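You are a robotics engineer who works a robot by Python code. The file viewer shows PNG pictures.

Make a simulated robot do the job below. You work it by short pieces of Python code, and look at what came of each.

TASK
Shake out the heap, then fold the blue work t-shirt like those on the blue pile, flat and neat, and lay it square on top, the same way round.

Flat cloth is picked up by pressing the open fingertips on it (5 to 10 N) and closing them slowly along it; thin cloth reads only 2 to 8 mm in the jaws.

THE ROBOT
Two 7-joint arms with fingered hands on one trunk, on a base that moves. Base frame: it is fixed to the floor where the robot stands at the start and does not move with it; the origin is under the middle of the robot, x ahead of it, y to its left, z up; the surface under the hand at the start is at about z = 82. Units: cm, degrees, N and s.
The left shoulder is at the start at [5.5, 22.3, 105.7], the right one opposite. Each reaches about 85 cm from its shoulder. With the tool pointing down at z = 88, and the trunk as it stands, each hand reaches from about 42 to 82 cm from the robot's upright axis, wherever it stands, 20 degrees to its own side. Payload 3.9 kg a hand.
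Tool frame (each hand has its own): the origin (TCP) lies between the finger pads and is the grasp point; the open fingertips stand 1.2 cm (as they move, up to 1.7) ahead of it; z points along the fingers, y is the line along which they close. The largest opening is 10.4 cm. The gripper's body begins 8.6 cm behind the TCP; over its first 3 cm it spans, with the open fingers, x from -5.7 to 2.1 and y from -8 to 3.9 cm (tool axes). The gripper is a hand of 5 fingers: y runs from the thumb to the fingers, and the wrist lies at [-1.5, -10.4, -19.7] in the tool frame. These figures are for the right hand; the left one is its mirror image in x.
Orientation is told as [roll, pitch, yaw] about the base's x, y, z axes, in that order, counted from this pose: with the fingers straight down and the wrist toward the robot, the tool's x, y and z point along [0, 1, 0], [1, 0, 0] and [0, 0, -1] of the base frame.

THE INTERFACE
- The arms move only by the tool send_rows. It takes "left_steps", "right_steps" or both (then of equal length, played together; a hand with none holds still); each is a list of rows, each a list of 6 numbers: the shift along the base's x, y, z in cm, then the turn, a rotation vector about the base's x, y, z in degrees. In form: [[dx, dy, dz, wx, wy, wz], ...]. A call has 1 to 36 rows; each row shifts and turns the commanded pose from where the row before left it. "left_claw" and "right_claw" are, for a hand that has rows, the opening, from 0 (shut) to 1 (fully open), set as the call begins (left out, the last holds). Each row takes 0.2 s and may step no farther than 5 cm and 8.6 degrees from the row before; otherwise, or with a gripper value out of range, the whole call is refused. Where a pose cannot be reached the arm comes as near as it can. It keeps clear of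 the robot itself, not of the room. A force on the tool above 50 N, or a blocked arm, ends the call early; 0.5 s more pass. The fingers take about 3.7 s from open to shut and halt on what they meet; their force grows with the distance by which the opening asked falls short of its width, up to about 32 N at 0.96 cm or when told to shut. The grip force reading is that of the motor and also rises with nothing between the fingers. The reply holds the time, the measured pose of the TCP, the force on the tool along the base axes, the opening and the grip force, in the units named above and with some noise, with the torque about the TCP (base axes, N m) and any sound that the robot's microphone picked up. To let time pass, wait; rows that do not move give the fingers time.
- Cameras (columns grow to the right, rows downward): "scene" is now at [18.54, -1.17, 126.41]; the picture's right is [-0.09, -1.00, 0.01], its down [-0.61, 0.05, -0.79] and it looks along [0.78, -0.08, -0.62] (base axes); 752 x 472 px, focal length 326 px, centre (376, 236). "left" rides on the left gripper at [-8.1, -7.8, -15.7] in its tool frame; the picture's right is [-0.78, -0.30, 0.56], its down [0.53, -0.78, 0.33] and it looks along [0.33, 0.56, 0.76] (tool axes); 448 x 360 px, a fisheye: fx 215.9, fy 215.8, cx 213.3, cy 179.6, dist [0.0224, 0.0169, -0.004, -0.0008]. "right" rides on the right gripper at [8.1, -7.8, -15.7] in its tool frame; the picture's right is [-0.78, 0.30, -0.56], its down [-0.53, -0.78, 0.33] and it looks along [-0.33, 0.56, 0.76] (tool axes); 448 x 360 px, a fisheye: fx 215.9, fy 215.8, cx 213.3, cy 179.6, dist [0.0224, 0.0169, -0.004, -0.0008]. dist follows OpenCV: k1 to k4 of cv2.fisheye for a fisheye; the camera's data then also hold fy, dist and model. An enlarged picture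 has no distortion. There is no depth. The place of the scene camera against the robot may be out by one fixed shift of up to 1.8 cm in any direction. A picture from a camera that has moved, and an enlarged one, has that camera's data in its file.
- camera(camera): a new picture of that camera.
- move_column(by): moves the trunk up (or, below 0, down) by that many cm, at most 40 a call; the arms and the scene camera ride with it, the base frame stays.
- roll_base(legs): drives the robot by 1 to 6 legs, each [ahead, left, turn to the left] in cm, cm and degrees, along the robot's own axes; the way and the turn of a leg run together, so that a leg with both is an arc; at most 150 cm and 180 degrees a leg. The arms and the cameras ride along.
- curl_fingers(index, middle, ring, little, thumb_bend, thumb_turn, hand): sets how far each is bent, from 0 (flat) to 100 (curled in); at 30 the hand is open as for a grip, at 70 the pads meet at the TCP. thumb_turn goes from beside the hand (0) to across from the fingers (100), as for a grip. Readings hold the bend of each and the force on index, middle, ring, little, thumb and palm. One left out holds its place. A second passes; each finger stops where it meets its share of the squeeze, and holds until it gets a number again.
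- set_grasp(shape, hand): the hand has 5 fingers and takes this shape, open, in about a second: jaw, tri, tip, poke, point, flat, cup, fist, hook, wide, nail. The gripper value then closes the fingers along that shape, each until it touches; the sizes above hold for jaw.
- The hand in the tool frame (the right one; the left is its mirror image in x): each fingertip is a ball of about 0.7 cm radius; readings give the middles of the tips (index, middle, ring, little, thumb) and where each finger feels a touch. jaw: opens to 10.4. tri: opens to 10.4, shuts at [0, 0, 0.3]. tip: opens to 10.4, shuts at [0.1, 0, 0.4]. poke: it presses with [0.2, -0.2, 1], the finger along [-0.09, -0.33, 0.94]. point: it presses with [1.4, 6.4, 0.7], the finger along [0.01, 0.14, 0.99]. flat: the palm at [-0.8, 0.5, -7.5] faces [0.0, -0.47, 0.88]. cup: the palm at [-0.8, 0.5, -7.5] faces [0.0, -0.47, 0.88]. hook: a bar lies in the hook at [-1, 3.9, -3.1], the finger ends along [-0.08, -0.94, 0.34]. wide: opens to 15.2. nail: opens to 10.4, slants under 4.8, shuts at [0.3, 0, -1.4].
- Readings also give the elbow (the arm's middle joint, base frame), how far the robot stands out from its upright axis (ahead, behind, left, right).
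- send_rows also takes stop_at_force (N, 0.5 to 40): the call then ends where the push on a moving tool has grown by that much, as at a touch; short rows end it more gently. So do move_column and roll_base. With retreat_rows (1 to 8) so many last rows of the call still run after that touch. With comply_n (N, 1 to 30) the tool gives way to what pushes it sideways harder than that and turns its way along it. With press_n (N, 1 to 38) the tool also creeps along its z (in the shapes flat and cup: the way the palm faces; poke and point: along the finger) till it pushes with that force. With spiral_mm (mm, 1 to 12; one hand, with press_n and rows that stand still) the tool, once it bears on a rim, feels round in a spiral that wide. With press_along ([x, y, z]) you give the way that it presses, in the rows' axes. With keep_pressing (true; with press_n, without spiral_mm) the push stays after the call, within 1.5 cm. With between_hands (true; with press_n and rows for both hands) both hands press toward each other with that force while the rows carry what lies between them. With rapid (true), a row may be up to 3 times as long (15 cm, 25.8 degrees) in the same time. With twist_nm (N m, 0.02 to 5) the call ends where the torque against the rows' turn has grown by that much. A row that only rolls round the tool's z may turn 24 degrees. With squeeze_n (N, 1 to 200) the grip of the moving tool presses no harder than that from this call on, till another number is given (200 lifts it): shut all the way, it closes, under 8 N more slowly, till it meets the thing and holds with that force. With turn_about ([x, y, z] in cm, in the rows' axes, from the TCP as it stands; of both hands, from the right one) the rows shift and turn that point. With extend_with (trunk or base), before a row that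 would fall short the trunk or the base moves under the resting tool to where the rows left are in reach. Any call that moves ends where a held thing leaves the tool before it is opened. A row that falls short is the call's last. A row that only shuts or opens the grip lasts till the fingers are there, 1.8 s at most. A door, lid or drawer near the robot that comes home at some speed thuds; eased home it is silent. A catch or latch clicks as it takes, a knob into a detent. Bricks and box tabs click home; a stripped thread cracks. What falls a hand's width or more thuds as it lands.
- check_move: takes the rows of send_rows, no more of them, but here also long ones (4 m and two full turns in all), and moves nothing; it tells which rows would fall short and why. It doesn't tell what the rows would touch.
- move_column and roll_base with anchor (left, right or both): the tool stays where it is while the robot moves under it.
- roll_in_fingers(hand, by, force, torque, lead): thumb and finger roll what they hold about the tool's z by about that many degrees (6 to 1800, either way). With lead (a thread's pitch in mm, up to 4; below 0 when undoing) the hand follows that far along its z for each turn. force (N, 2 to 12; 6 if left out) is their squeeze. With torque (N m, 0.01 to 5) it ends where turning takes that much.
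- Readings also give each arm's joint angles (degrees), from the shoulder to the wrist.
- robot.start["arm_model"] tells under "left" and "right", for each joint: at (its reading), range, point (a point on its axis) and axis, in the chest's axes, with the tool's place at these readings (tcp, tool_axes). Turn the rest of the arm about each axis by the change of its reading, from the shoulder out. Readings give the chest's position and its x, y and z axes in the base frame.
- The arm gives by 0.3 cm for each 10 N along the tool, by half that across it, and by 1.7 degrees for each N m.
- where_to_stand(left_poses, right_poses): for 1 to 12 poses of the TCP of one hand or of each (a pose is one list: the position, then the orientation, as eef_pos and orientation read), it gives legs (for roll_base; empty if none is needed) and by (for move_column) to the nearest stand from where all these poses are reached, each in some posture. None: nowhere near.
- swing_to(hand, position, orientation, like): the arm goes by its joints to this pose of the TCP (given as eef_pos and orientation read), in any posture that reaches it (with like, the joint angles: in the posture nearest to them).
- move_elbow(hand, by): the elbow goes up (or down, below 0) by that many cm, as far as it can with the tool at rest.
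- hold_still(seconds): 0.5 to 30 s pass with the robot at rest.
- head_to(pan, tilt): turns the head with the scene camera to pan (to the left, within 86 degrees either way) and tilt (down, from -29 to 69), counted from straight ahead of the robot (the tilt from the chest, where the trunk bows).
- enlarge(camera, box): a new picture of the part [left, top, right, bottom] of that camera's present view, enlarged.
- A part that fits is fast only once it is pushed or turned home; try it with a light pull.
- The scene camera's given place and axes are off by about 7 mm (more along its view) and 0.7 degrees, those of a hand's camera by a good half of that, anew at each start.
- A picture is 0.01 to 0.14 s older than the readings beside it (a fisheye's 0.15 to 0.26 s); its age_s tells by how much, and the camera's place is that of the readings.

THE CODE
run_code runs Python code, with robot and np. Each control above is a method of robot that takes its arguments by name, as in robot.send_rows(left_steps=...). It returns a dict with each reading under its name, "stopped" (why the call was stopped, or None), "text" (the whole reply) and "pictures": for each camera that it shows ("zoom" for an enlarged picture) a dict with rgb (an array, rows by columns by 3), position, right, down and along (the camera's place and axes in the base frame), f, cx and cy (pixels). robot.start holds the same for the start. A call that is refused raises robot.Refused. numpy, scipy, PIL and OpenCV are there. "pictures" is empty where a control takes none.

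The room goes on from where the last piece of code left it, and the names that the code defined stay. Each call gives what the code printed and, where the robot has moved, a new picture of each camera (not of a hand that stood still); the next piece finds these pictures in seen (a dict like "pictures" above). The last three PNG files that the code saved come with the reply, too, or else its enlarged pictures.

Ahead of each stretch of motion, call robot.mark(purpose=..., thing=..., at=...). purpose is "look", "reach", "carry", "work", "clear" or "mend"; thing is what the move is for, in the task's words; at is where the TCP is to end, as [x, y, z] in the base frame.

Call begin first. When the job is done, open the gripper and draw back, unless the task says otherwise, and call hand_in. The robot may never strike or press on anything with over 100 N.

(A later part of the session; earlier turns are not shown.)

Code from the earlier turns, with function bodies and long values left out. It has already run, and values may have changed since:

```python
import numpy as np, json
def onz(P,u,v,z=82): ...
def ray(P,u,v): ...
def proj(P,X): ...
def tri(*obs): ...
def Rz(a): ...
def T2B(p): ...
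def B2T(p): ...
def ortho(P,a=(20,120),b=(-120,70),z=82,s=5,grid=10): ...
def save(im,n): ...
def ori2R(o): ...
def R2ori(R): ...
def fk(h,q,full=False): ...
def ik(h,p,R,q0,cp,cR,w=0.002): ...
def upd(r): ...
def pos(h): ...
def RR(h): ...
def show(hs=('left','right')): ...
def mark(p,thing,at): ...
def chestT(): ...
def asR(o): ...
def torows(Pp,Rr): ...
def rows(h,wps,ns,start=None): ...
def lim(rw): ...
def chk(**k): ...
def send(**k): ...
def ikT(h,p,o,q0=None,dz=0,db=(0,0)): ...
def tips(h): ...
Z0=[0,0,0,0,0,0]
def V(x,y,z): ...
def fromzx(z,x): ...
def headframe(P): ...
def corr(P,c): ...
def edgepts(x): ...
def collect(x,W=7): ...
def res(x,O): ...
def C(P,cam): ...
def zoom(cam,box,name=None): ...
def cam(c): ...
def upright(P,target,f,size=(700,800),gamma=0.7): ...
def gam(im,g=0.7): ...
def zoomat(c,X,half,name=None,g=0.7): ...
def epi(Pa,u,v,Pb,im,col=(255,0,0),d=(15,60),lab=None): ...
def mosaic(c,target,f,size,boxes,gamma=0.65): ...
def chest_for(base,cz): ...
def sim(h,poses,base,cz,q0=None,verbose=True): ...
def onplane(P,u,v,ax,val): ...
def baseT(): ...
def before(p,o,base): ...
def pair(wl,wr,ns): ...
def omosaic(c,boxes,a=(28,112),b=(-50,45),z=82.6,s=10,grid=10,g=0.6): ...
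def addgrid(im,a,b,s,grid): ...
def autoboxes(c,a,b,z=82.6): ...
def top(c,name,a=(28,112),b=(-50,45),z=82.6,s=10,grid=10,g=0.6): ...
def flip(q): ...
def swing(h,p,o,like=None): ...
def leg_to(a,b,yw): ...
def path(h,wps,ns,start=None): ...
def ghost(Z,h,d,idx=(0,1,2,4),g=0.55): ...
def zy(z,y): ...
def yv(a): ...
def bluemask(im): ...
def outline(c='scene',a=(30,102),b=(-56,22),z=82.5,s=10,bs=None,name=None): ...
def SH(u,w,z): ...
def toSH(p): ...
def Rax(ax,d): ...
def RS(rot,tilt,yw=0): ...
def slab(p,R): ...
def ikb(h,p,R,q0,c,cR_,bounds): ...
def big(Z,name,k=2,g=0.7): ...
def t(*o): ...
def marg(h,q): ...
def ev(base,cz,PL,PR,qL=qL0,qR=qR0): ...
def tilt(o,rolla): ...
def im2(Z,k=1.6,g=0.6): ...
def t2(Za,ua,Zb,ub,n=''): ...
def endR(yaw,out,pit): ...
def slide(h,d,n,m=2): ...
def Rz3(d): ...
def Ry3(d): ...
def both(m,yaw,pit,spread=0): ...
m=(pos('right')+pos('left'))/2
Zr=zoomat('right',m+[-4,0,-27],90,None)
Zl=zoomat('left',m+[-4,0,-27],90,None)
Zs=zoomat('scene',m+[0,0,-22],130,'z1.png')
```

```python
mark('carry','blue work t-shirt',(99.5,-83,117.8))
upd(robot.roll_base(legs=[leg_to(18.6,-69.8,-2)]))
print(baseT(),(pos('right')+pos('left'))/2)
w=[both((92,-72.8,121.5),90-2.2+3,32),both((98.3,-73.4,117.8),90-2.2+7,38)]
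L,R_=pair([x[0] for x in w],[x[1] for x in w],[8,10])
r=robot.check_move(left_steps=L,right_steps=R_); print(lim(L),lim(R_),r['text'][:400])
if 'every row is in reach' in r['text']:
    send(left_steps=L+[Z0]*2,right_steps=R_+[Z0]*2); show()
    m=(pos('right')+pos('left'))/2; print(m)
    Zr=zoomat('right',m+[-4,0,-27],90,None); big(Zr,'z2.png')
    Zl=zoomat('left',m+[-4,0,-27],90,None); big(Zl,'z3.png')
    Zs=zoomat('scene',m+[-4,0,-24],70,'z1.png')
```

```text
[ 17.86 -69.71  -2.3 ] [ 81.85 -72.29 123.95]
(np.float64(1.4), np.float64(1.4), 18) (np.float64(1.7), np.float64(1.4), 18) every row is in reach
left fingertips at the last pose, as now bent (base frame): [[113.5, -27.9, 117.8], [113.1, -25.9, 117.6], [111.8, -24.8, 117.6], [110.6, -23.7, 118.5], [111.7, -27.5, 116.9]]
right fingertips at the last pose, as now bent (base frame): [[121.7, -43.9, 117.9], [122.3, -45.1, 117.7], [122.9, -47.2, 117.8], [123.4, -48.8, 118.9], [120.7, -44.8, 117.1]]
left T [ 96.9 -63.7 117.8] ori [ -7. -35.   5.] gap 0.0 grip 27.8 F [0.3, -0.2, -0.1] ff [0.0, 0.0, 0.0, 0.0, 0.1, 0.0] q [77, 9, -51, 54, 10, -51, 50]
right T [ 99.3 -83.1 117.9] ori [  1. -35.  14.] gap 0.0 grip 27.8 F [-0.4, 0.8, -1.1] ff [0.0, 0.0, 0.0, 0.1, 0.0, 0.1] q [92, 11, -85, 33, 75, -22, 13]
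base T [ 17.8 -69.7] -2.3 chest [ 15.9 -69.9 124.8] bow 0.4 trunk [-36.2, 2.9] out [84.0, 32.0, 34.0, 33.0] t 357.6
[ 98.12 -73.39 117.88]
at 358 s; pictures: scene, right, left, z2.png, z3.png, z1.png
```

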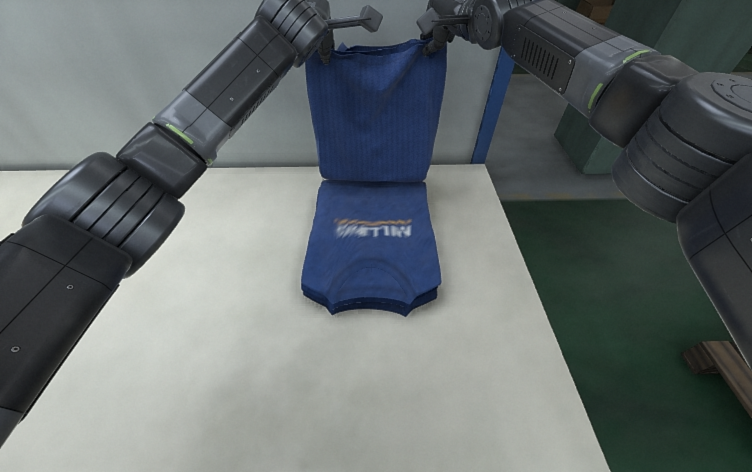

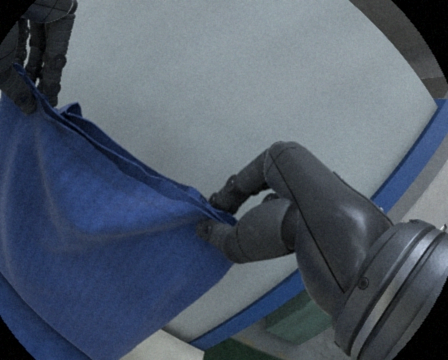

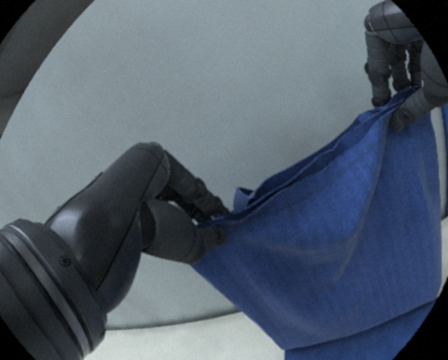

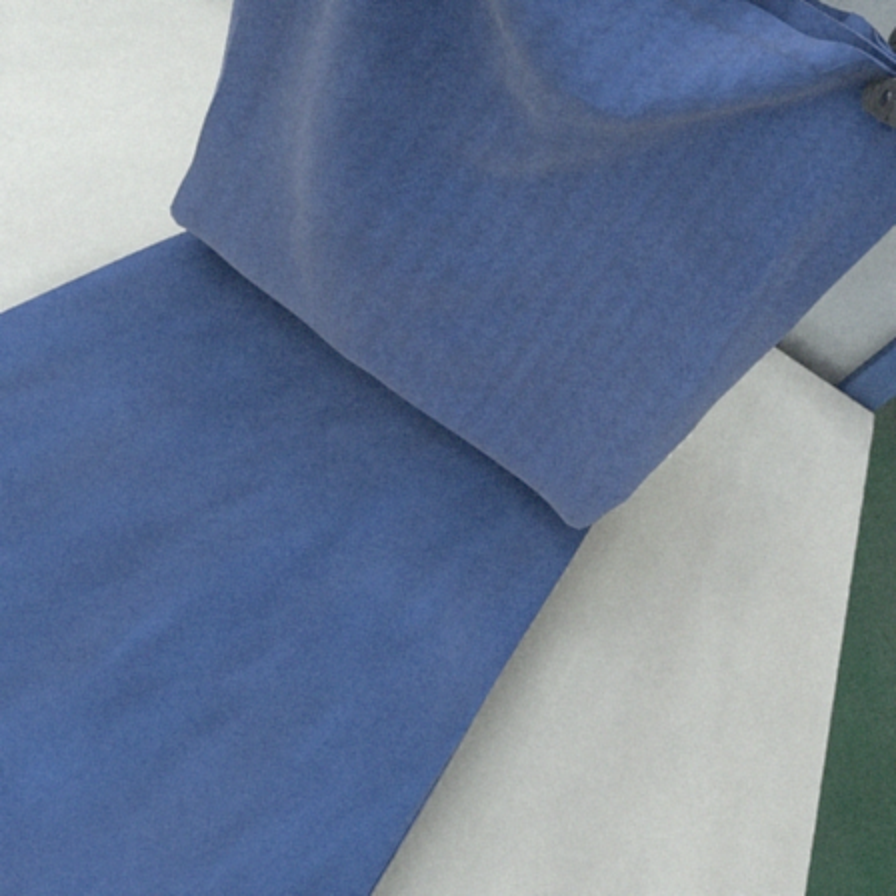

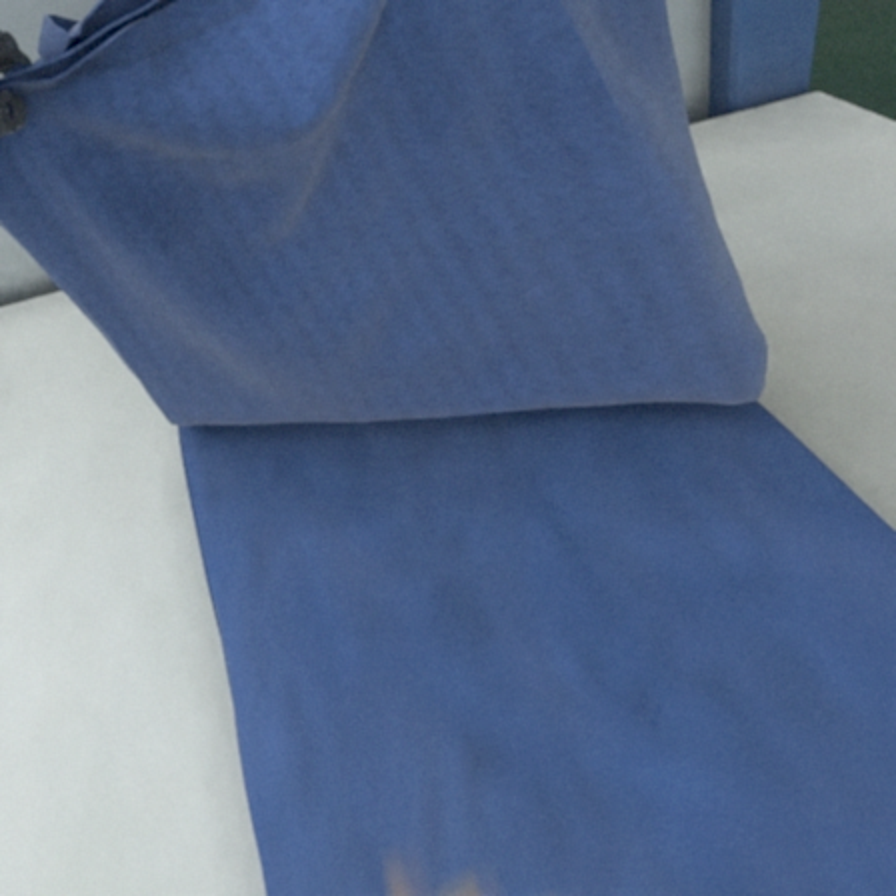

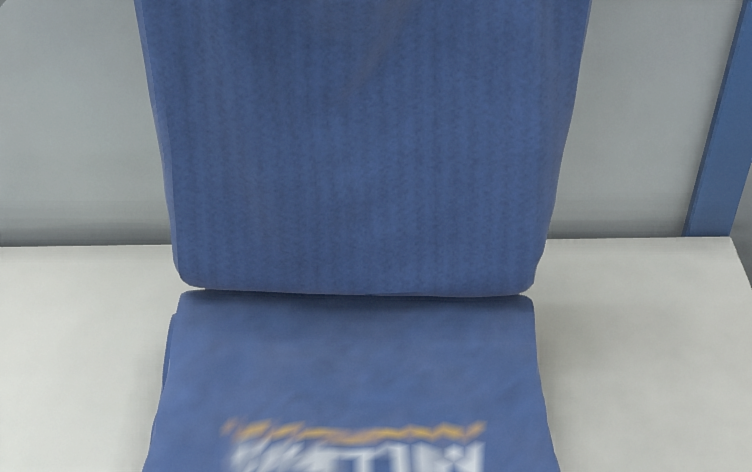

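```python
t((Zs,184,283),(Zr,175/2,218/2),(Zl,176/2,423/2))
t((Zs,530,289),(Zr,580/2,528/2),(Zl,758/2,400/2))
t((Zr,175/2,218/2),(Zl,176/2,423/2)); t((Zr,580/2,528/2),(Zl,758/2,400/2))
for z in (87,87.5,88): print(z,B2T(onz(Zs,182,294,z)).round(1),B2T(onz(Zs,531,298,z)).round(1),B2T(onz(Zs,215,290,z)).round(1))
```

```text
[ 94.7 -59.2  89.3] [0.22, 0.1, 0.18]
[ 92.7 -84.9  90.1] [0.34, 0.3, 0.12]
[ 94.7 -59.3  89.4] [0.09, 0.09]
[ 93.1 -85.4  89. ] [0.08, 0.08]
87 [ 96.4 -58.4  87. ] [ 95.4 -85.3  87. ] [ 96.8 -60.9  87. ]
87.5 [ 95.8 -58.5  87.5] [ 94.8 -85.2  87.5] [ 96.2 -61.   87.5]
88 [ 95.2 -58.6  88. ] [ 94.2 -85.1  88. ] [ 95.6 -61.1  88. ]
at 358 s; pictures: none, as the robot has not moved
```

```python
y0=90-2.2
w=[both((97.2,-73.3,115.9),y0+7,38),both((91,-72.9,115.2),y0+5,38),both((83.5,-72.5,112.9),y0+2.5,38)]
L,R_=pair([x[0] for x in w],[x[1] for x in w],[4,6,7])
r=robot.check_move(left_steps=L,right_steps=R_); print(lim(L),lim(R_),r['text'][:100])
if 'every row is in reach' in r['text']:
    mark('carry','blue work t-shirt',(66.5,-81.5,90.6))
    send(left_steps=L,right_steps=R_); show()
    m=(pos('right')+pos('left'))/2; print(m)
    Zr=zoomat('right',(93,-72,91),110,None); big(Zr,'z2.png')
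    Zl=zoomat('left',(93,-72,91),110,None); big(Zl,'z3.png')
    Zs=zoomat('scene',(90,-72,98),80,'z1.png')
```

```text
(np.float64(1.2), np.float64(0.4), 17) (np.float64(1.4), np.float64(0.4), 17) every row is in reach
left fingertips at the last pose, as now bent (base frame): [[100.1, -31.7, 11
left T [ 83.1 -62.7 113. ] ori [ -8. -35.   1.] gap 0.0 grip 27.2 F [0.5, -0.2, -0.5] ff [0.0, 0.0, 0.1, 0.0, 0.0, 0.1] q [60, 26, -52, 98, 8, -68, 58]
right T [ 83.8 -82.2 112.9] ori [  2. -35.   9.] gap 0.0 grip 27.7 F [-0.2, 0.7, -0.8] ff [0.0, 0.1, 0.0, 0.1, 0.0, 0.1] q [84, 36, -84, 94, 23, -48, 71]
base T [ 17.8 -69.7] -2.3 chest [ 15.8 -69.9 124.8] bow 0.4 trunk [-36.2, 2.9] out [68.0, 32.0, 43.0, 47.0] t 362.3
[ 83.46 -72.48 112.94]
at 362 s; pictures: scene, right, left, z2.png, z3.png, z1.png
```

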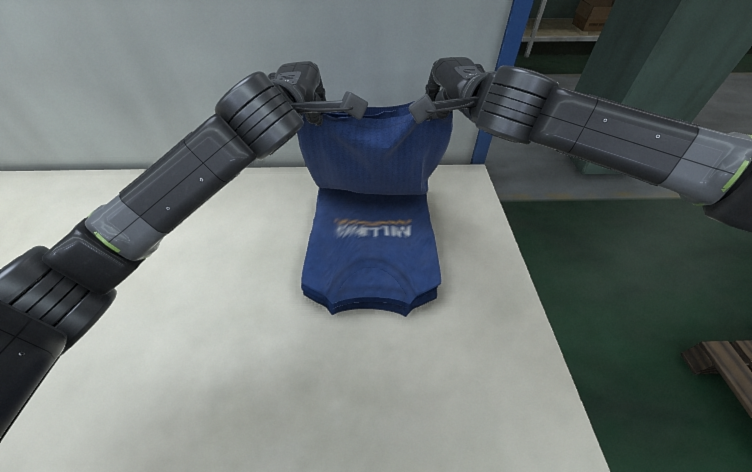

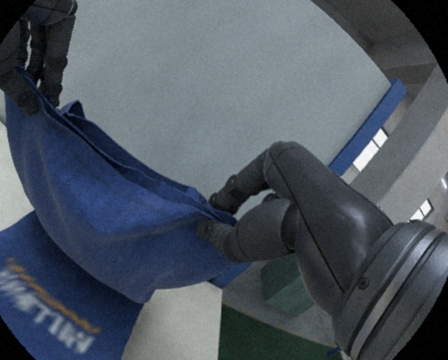

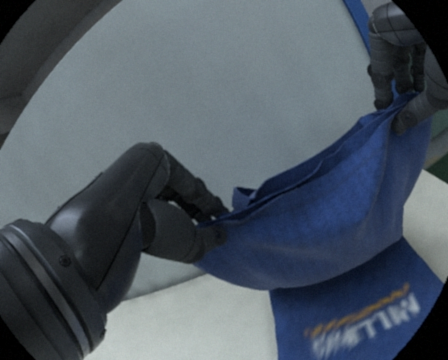

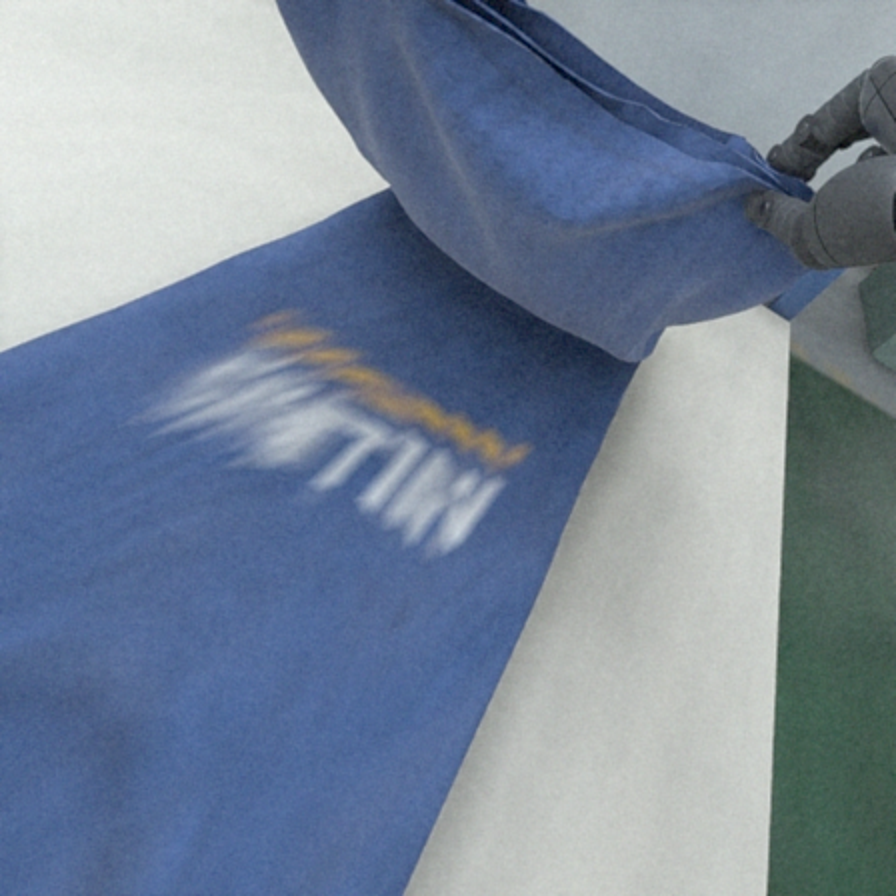

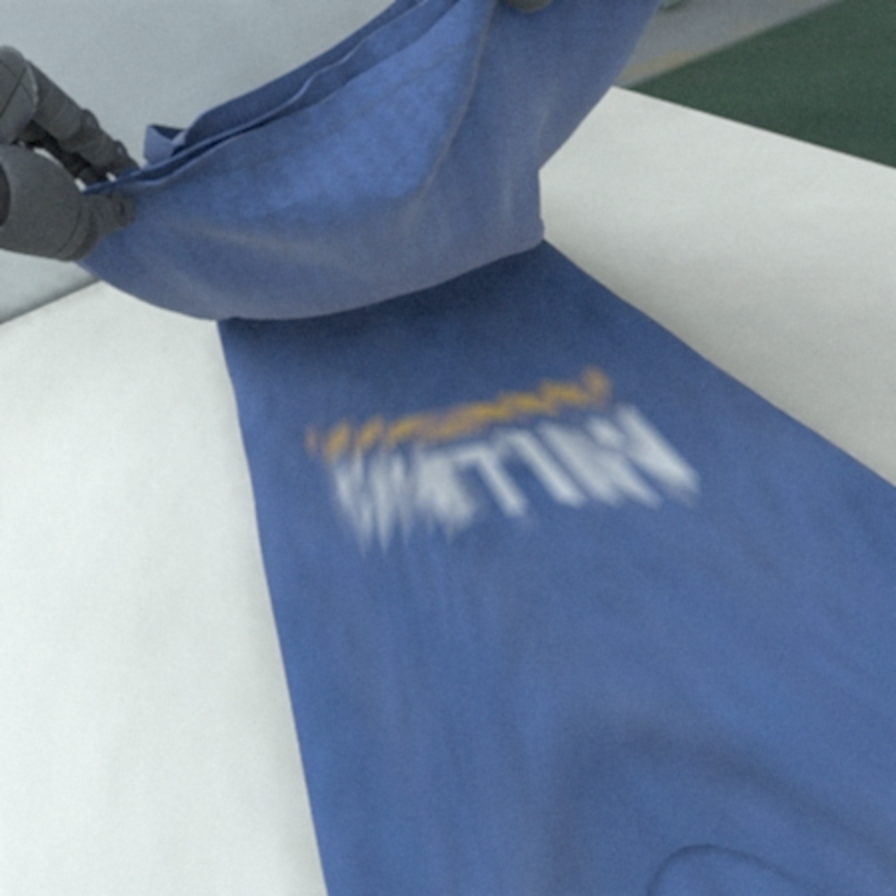

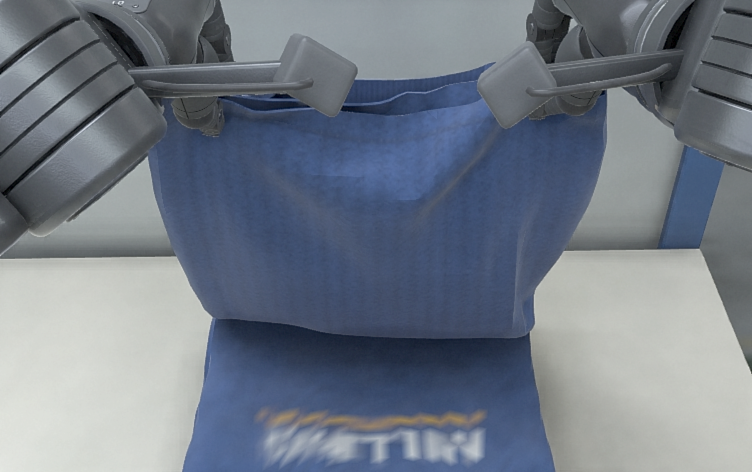

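```python
t((Zs,529,333),(Zr,641/2,361/2),(Zl,542/2,237/2))
t((Zr,641/2,361/2),(Zl,542/2,237/2))
for z in (88,89): print(z,[B2T(onz(Zs,u,v,z)).round(1).tolist() for u,v in ((215,319),(290,325),(400,338),(525,336))])
Zr=zoomat('right',(91,-84,90),45,None); big(Zr,'z2.png')
Zl=zoomat('left',(93,-62,90),55,None); big(Zl,'z3.png')
```

```text
[ 88.7 -84.8  89.2] [0.27, 0.43, 0.26]
[ 90.2 -85.7  86.9] [0.21, 0.21]
88 [[92.5, -58.3, 88.0], [91.6, -64.7, 88.0], [89.8, -74.0, 88.0], [89.9, -84.4, 88.0]]
89 [[91.3, -58.6, 89.0], [90.4, -64.8, 89.0], [88.7, -73.9, 89.0], [88.7, -84.2, 89.0]]
at 362 s; pictures: z2.png, z3.png
```

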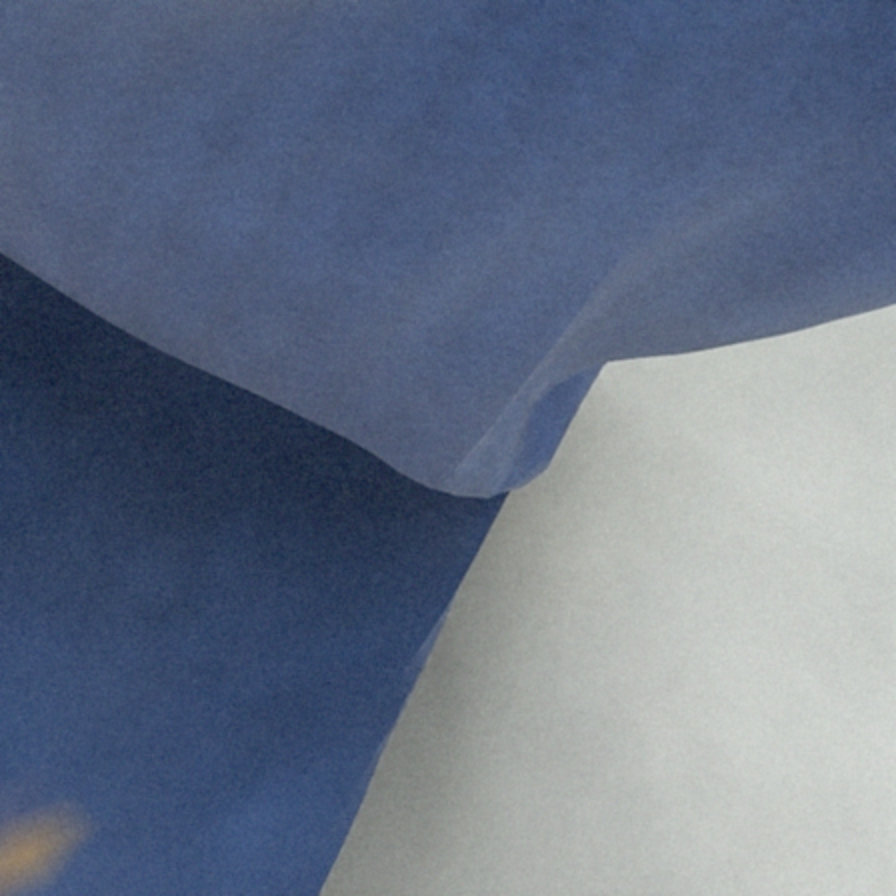

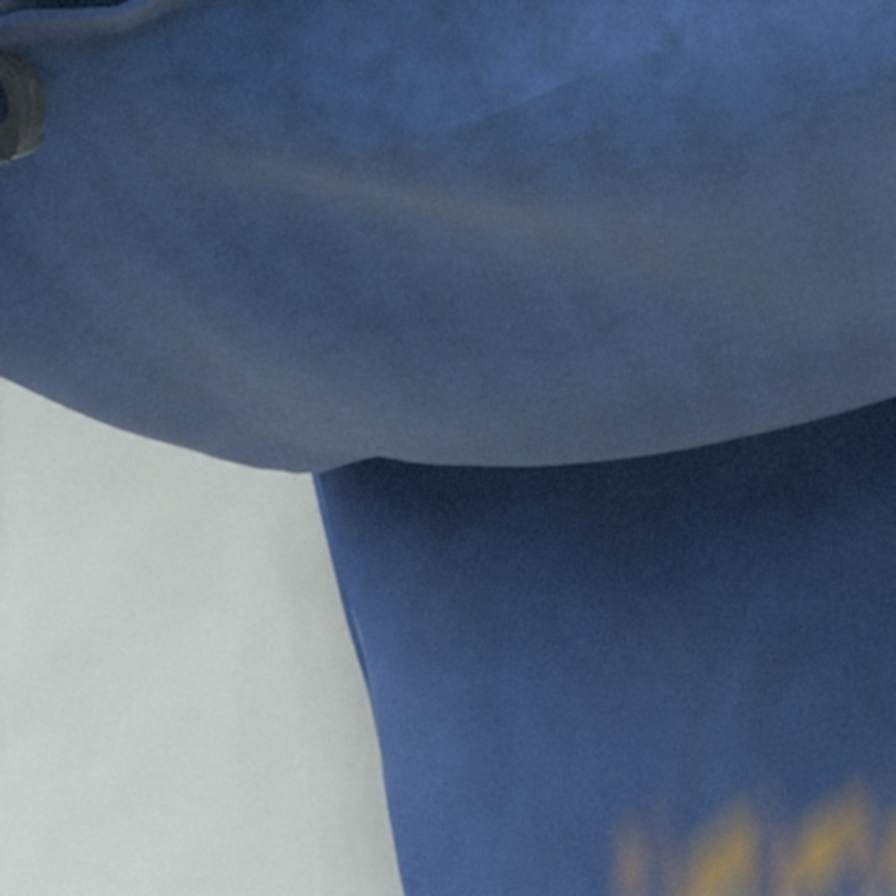

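```python
w=[both((88,-72.7,116.8),y0+4,42),both((96,-73.1,118.8),y0+6.5,49),both((100.6,-73.4,118.2),y0+8,53)]
L,R_=pair([x[0] for x in w],[x[1] for x in w],[5,6,7])
r=robot.check_move(left_steps=L,right_steps=R_); print(lim(L),lim(R_),r['text'][:600])
if 'every row is in reach' in r['text']:
    mark('mend','blue work t-shirt',w[-1][1][0])
    send(left_steps=L+[Z0]*2,right_steps=R_+[Z0]*2); show()
    m=(pos('right')+pos('left'))/2; print(m)
    Zr=zoomat('right',(96,-72,91),100,None); big(Zr,'z2.png')
    Zl=zoomat('left',(96,-72,91),100,None); big(Zl,'z3.png')
    Zs=zoomat('scene',(96,-72,94),60,'z1.png')
```

```text
(np.float64(1.5), np.float64(1.2), 18) (np.float64(1.6), np.float64(1.2), 18) every row is in reach
left fingertips at the last pose, as now bent (base frame): [[115.7, -27.2, 118.3], [115.3, -25.1, 118.2], [114.2, -24.0, 118.0], [112.6, -23.1, 118.7], [114.3, -26.6, 117.1]]
right fingertips at the last pose, as now bent (base frame): [[124.2, -43.0, 118.3], [124.9, -44.1, 118.1], [125.5, -46.3, 118.2], [125.8, -48.0, 119.1], [123.3, -43.8, 117.2]]
left T [ 99.2 -63.7 118.2] ori [ -8. -50.   6.] gap 0.0 grip 27.9 F [0.3, -0.4, 0.0] ff [0.0, 0.0, 0.0, 0.0, 0.0, 0.1] q [72, 7, -50, 52, -14, -39, 67]
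right T [102.2 -83.1 118.2] ori [ -2. -50.  17.] gap 0.0 grip 27.9 F [-0.4, 0.3, -0.7] ff [0.1, 0.0, 0.1, 0.1, 0.0, 0.0] q [91, 7, -99, 24, 40, 1, 57]
base T [ 17.8 -69.7] -2.3 chest [ 15.9 -69.9 124.8] bow 0.4 trunk [-36.2, 2.9] out [86.0, 32.0, 33.0, 31.0] t 366.6
[100.71 -73.44 118.2 ]
at 367 s; pictures: scene, right, left, z2.png, z3.png, z1.png
```

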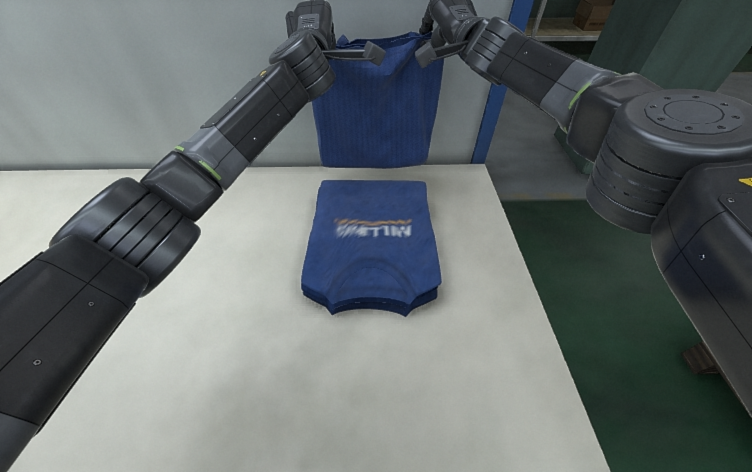

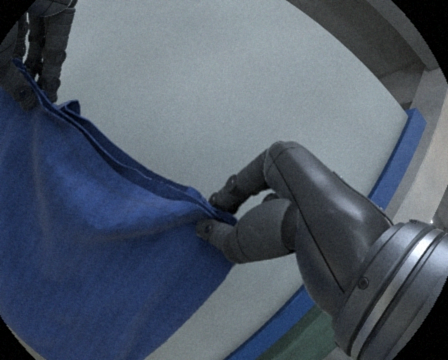

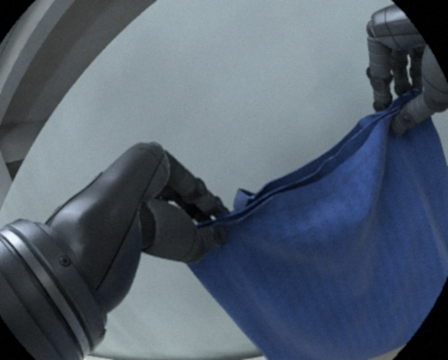

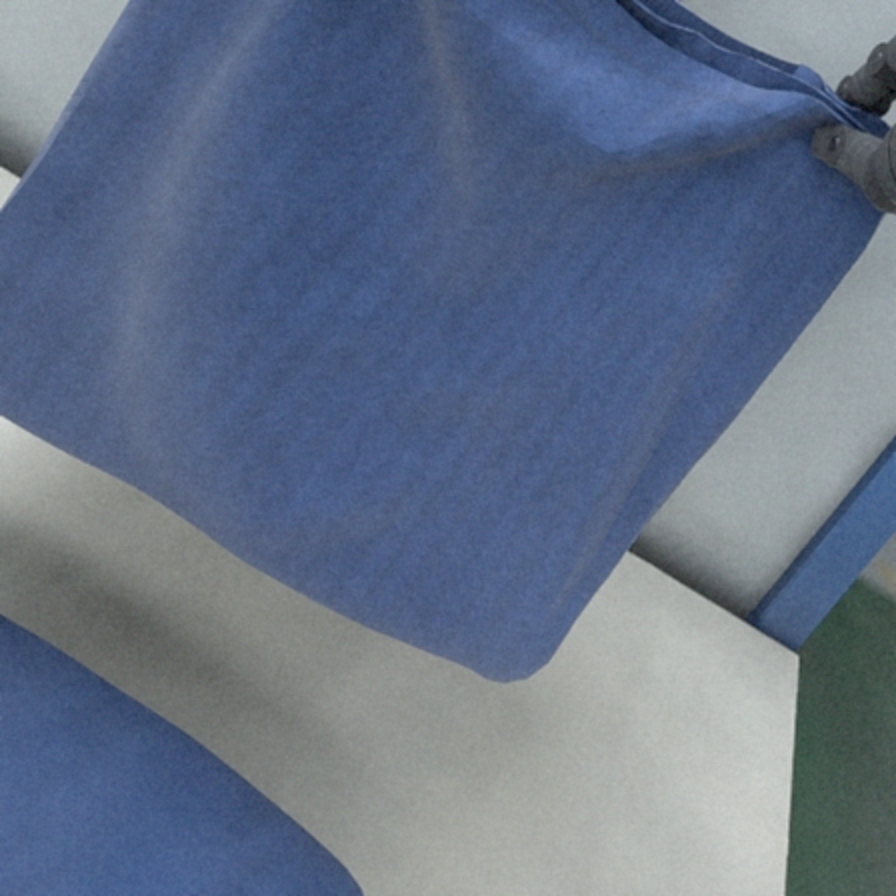

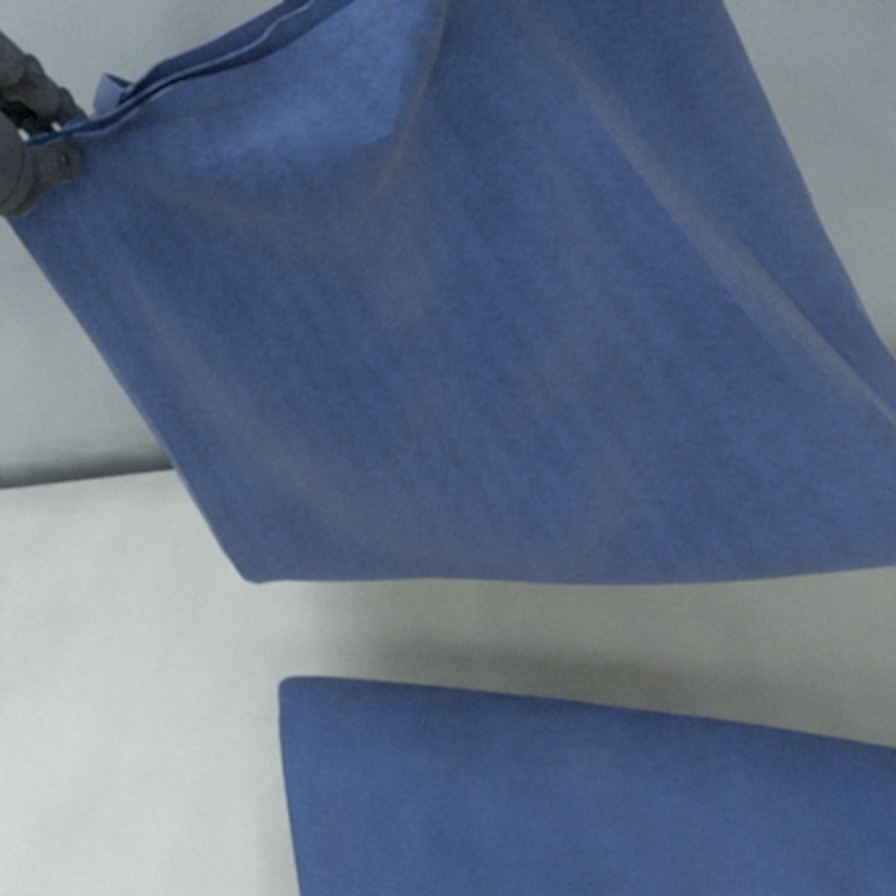

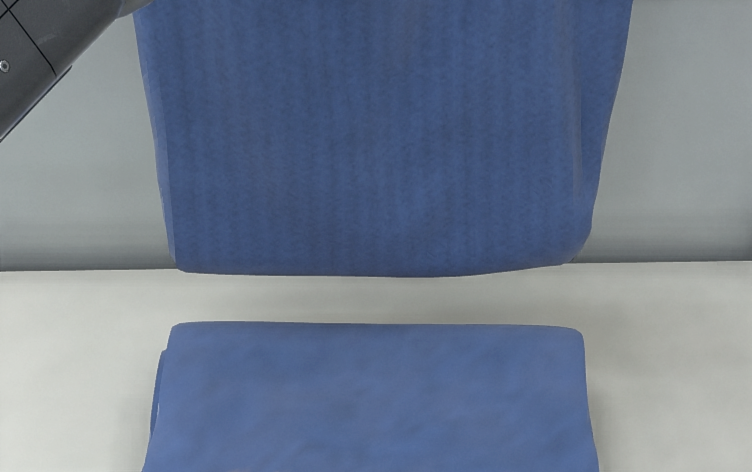

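```python
t((Zs,181,269),(Zl,252/2,581/2))
t((Zs,570,260),(Zr,515/2,680/2))
t((Zs,176,326),(Zl,284/2,682/2))
for z in (89,90): print(z,[B2T(onz(Zs,u,v,z)).round(1).tolist() for u,v in ((181,270),(300,275),(430,277),(565,263))])
```

```text
[ 98.4 -59.3  90. ] [0.25, 0.25]
[ 98.9 -85.4  90.3] [0.69, 0.69]
[ 96.5 -58.9  86.8] [0.4, 0.4]
89 [[99.9, -58.8, 89.0], [99.2, -66.8, 89.0], [98.8, -75.5, 89.0], [100.2, -84.6, 89.0]]
90 [[98.5, -59.1, 90.0], [97.9, -66.9, 90.0], [97.5, -75.4, 90.0], [98.9, -84.4, 90.0]]
at 367 s; pictures: none, as the robot has not moved
```

```python
w=[both((99.6,-73.3,114.5),y0+6.5,53),both((92,-72.9,114.0),y0+4,51),both((84,-72.5,111.0),y0+1.5,48),both((77,-72.2,105.3),y0,46)]
L,R_=pair([x[0] for x in w],[x[1] for x in w],[5,6,6,6])
r=robot.check_move(left_steps=L,right_steps=R_); print(lim(L),lim(R_),r['text'][:100])
if 'every row is in reach' in r['text']:
    mark('carry','blue work t-shirt',(66.5,-81.5,90.6))
    send(left_steps=L,right_steps=R_); show()
    m=(pos('right')+pos('left'))/2; print(m)
    Zr=zoomat('right',(88,-72,91),110,None); big(Zr,'z2.png')
    Zl=zoomat('left',(88,-72,91),110,None); big(Zl,'z3.png')
    Zs=zoomat('scene',(86,-72,95),70,'z1.png')
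```

```text
(np.float64(1.7), np.float64(0.7), 23) (np.float64(1.8), np.float64(0.7), 23) every row is in reach
left fingertips at the last pose, as now bent (base frame): [[94.2, -33.5, 105
left T [ 77.  -62.4 105.3] ori [ -7. -43.  -2.] gap 0.0 grip 28.2 F [0.7, -0.2, 0.3] ff [0.1, 0.0, 0.0, 0.0, 0.0, 0.1] q [43, 32, -54, 111, -13, -60, 69]
right T [ 76.8 -82.  105.2] ori [  1. -43.   8.] gap 0.0 grip 28.0 F [0.0, 0.7, -0.4] ff [0.0, 0.0, 0.0, 0.0, 0.0, 0.0] q [45, 34, -55, 110, -8, -55, 62]
base T [ 17.8 -69.7] -2.3 chest [ 15.7 -69.9 124.8] bow 0.3 trunk [-36.2, 2.9] out [61.0, 32.0, 46.0, 47.0] t 371.9
[ 76.86 -72.17 105.26]
at 374 s; pictures: scene, right, left, z2.png, z3.png, z1.png
```

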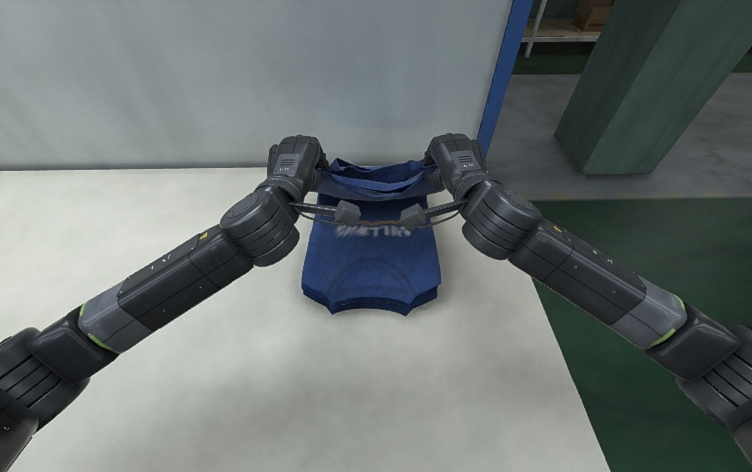

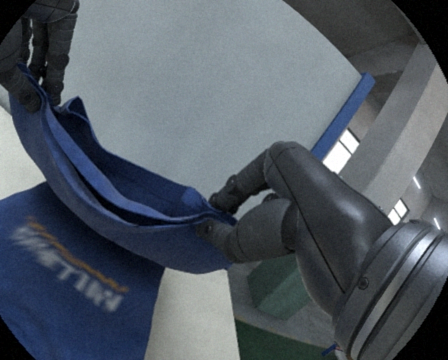

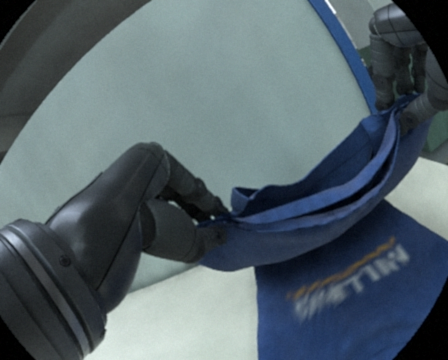

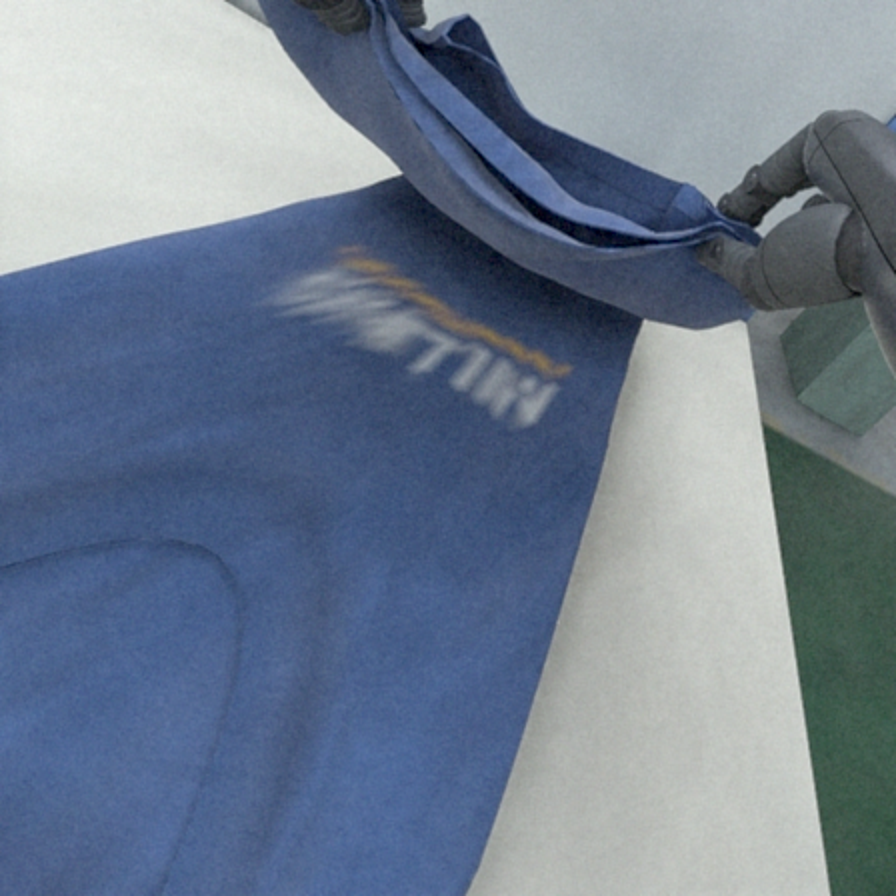

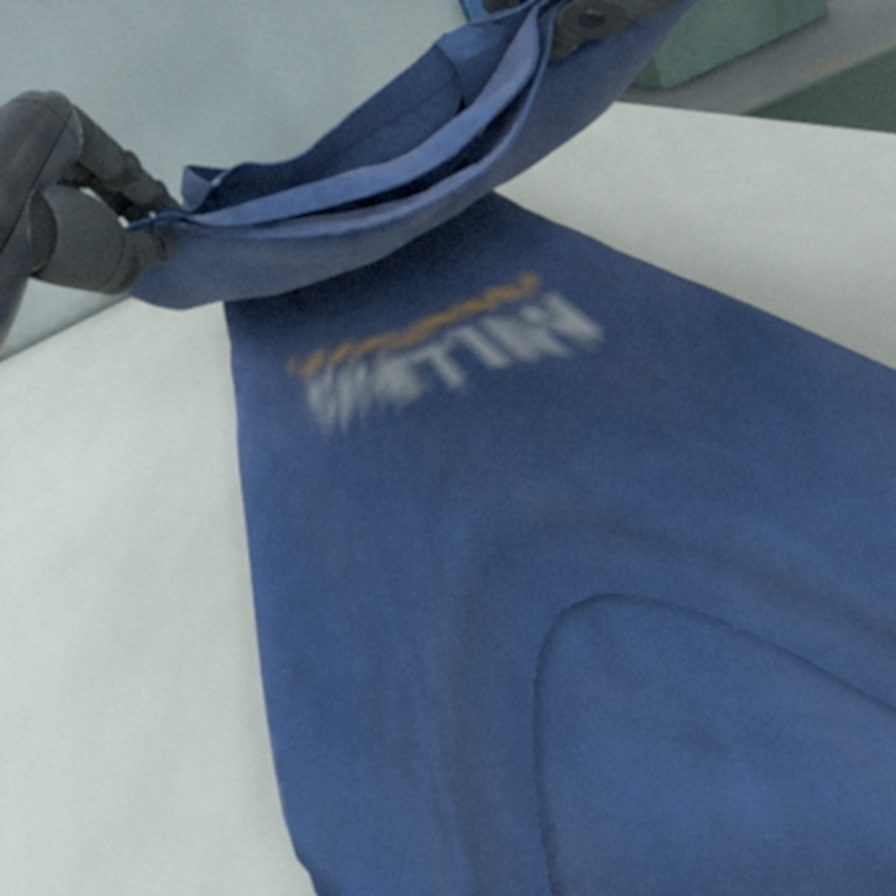

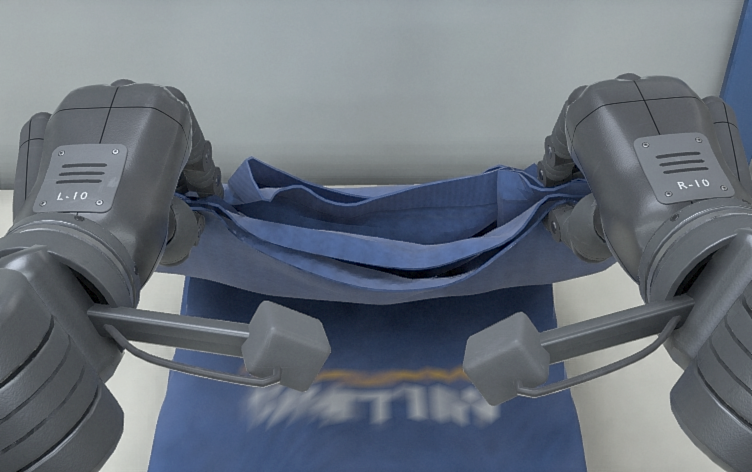

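```python
show()
print(np.round(seen['scene']['position'],1) if 'scene' in seen else None)
w=[both((71.5,-71.9,98.3),y0-0.5,44),both((68.6,-71.8,93.3),y0-0.5,42)]
L,R_=pair([x[0] for x in w],[x[1] for x in w],[6,5])
r=robot.check_move(left_steps=L,right_steps=R_); print(lim(L),lim(R_),r['text'][:600])
for pit in (42,38):
    e=both((67,-71.7,90.6),y0-0.5,pit)
    for (p,R),s,h in zip(e,(-1,1),('left','right')):
        q=sim(h,[(p,R)],baseT(),124.8,verbose=False)[0][0]; cc,RC=chest_for(baseT(),124.8); pts=fk(h,q,True)[2]
        print(pit,h,'cam',(p+R@[s*8.1,-7.8,-15.7]).round(1),'wrist',(p+R@[-s*1.5,-10.4,-19.7]).round(1),'elbow',(cc+RC@pts[3]).round(1),'body',(p+R@[0,-8,-10]).round(1),q.round(0))
```

```text
left T [ 77.  -62.4 105.3] ori [ -7. -43.  -2.] gap 0.0 grip 28.2 F [0.7, -0.2, 0.3] ff [0.1, 0.0, 0.0, 0.0, 0.0, 0.1] q [43, 32, -54, 111, -13, -60, 69]
right T [ 76.8 -82.  105.2] ori [  1. -43.   8.] gap 0.0 grip 28.0 F [0.0, 0.7, -0.4] ff [0.0, 0.0, 0.0, 0.0, 0.0, 0.0] q [45, 34, -55, 110, -8, -55, 62]
base T [ 17.8 -69.7] -2.3 chest [ 15.7 -69.9 124.8] bow 0.3 trunk [-36.2, 2.9] out [61.0, 32.0, 46.0, 47.0] t 371.9
[ 49.4 -57.1 143.7]
(np.float64(1.7), np.float64(0.4), 11) (np.float64(1.7), np.float64(0.4), 11) every row is in reach
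left fingertips at the last pose, as now bent (base frame): [[86.3, -36.0, 93.3], [86.2, -33.8, 93.1], [85.2, -32.6, 93.0], [83.9, -31.4, 93.9], [84.8, -35.3, 92.3]]
right fingertips at the last pose, as now bent (base frame): [[92.5, -52.8, 93.3], [92.9, -54.0, 93.1], [93.2, -56.3, 93.3], [93.4, -58.0, 94.3], [91.2, -53.5, 92.5]]
42 left cam [ 50.3 -67.3  98.6] wrist [ 47.  -57.1  99.1] elbow [ 32.5 -30.4  99.5] body [ 54.7 -60.1  93.3] [ 22.  35. -60. 113. -36. -57.  84.]
42 right cam [ 50.1 -75.6  98. ] wrist [ 46.8 -85.7  99.4] elbow [  29.3 -110.5  100. ] body [ 54.5 -83.1  93.3] [ 23.  36. -59. 112. -33. -52.  77.]
38 left cam [ 50.9 -67.3  99.7] wrist [ 47.6 -57.1 100.5] elbow [ 33.3 -30.4  99.9] body [ 54.9 -60.1  94.2] [ 24.  35. -60. 114. -28. -59.  80.]
38 right cam [ 50.7 -75.6  99.2] wrist [ 47.5 -85.7 100.7] elbow [  30.2 -110.7  100.6] body [ 54.7 -83.1  94.2] [ 25.  37. -59. 113. -25. -54.  73.]
at 376 s; pictures: scene
```

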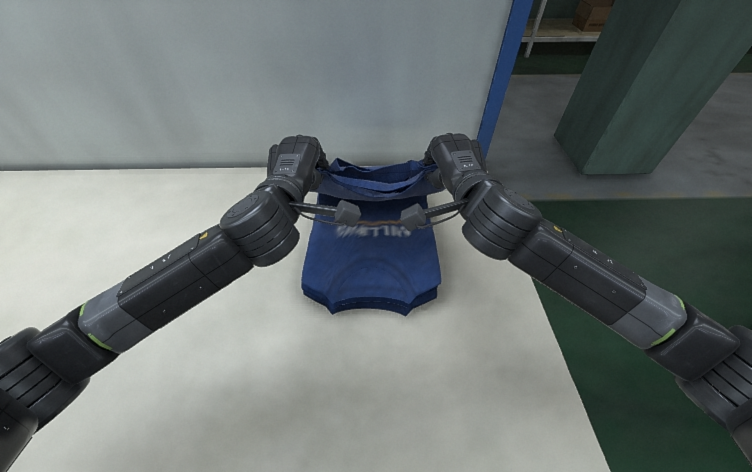

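```python
w=[both((71.8,-71.9,99.3),y0-0.5,45),both((68.8,-71.8,94.6),y0-0.5,44)]
L,R_=pair([x[0] for x in w],[x[1] for x in w],[6,5])
mark('carry','blue work t-shirt',(66.5,-81.5,90.6))
send(left_steps=L,right_steps=R_); show()
Zr=zoomat('right',(72,-72,91),130,None); big(Zr,'z2.png')
Zs=zoomat('scene',(80,-72,91),65,'z1.png')
top('scene','top1.png',a=(52,104),b=(-95,-48),z=89.5,s=14,grid=5)
```

```text
left T [ 68.9 -62.   94.6] ori [ -7. -41.  -2.] gap 0.0 grip 27.9 F [0.6, -0.2, 0.3] ff [0.0, 0.0, 0.0, 0.0, 0.0, 0.0] q [26, 36, -59, 115, -31, -59, 80]
right T [ 68.8 -81.6  94.6] ori [  0. -41.   7.] gap 0.0 grip 27.7 F [0.0, 0.6, -0.3] ff [0.0, 0.0, 0.1, 0.0, 0.1, 0.1] q [26, 36, -57, 115, -28, -54, 72]
base T [ 17.8 -69.7] -2.3 chest [ 15.6 -69.9 124.8] bow 0.3 trunk [-36.2, 2.9] out [53.0, 32.0, 48.0, 48.0] t 379.8
at 380 s; pictures: scene, right, left, z2.png, z1.png, top1.png
```

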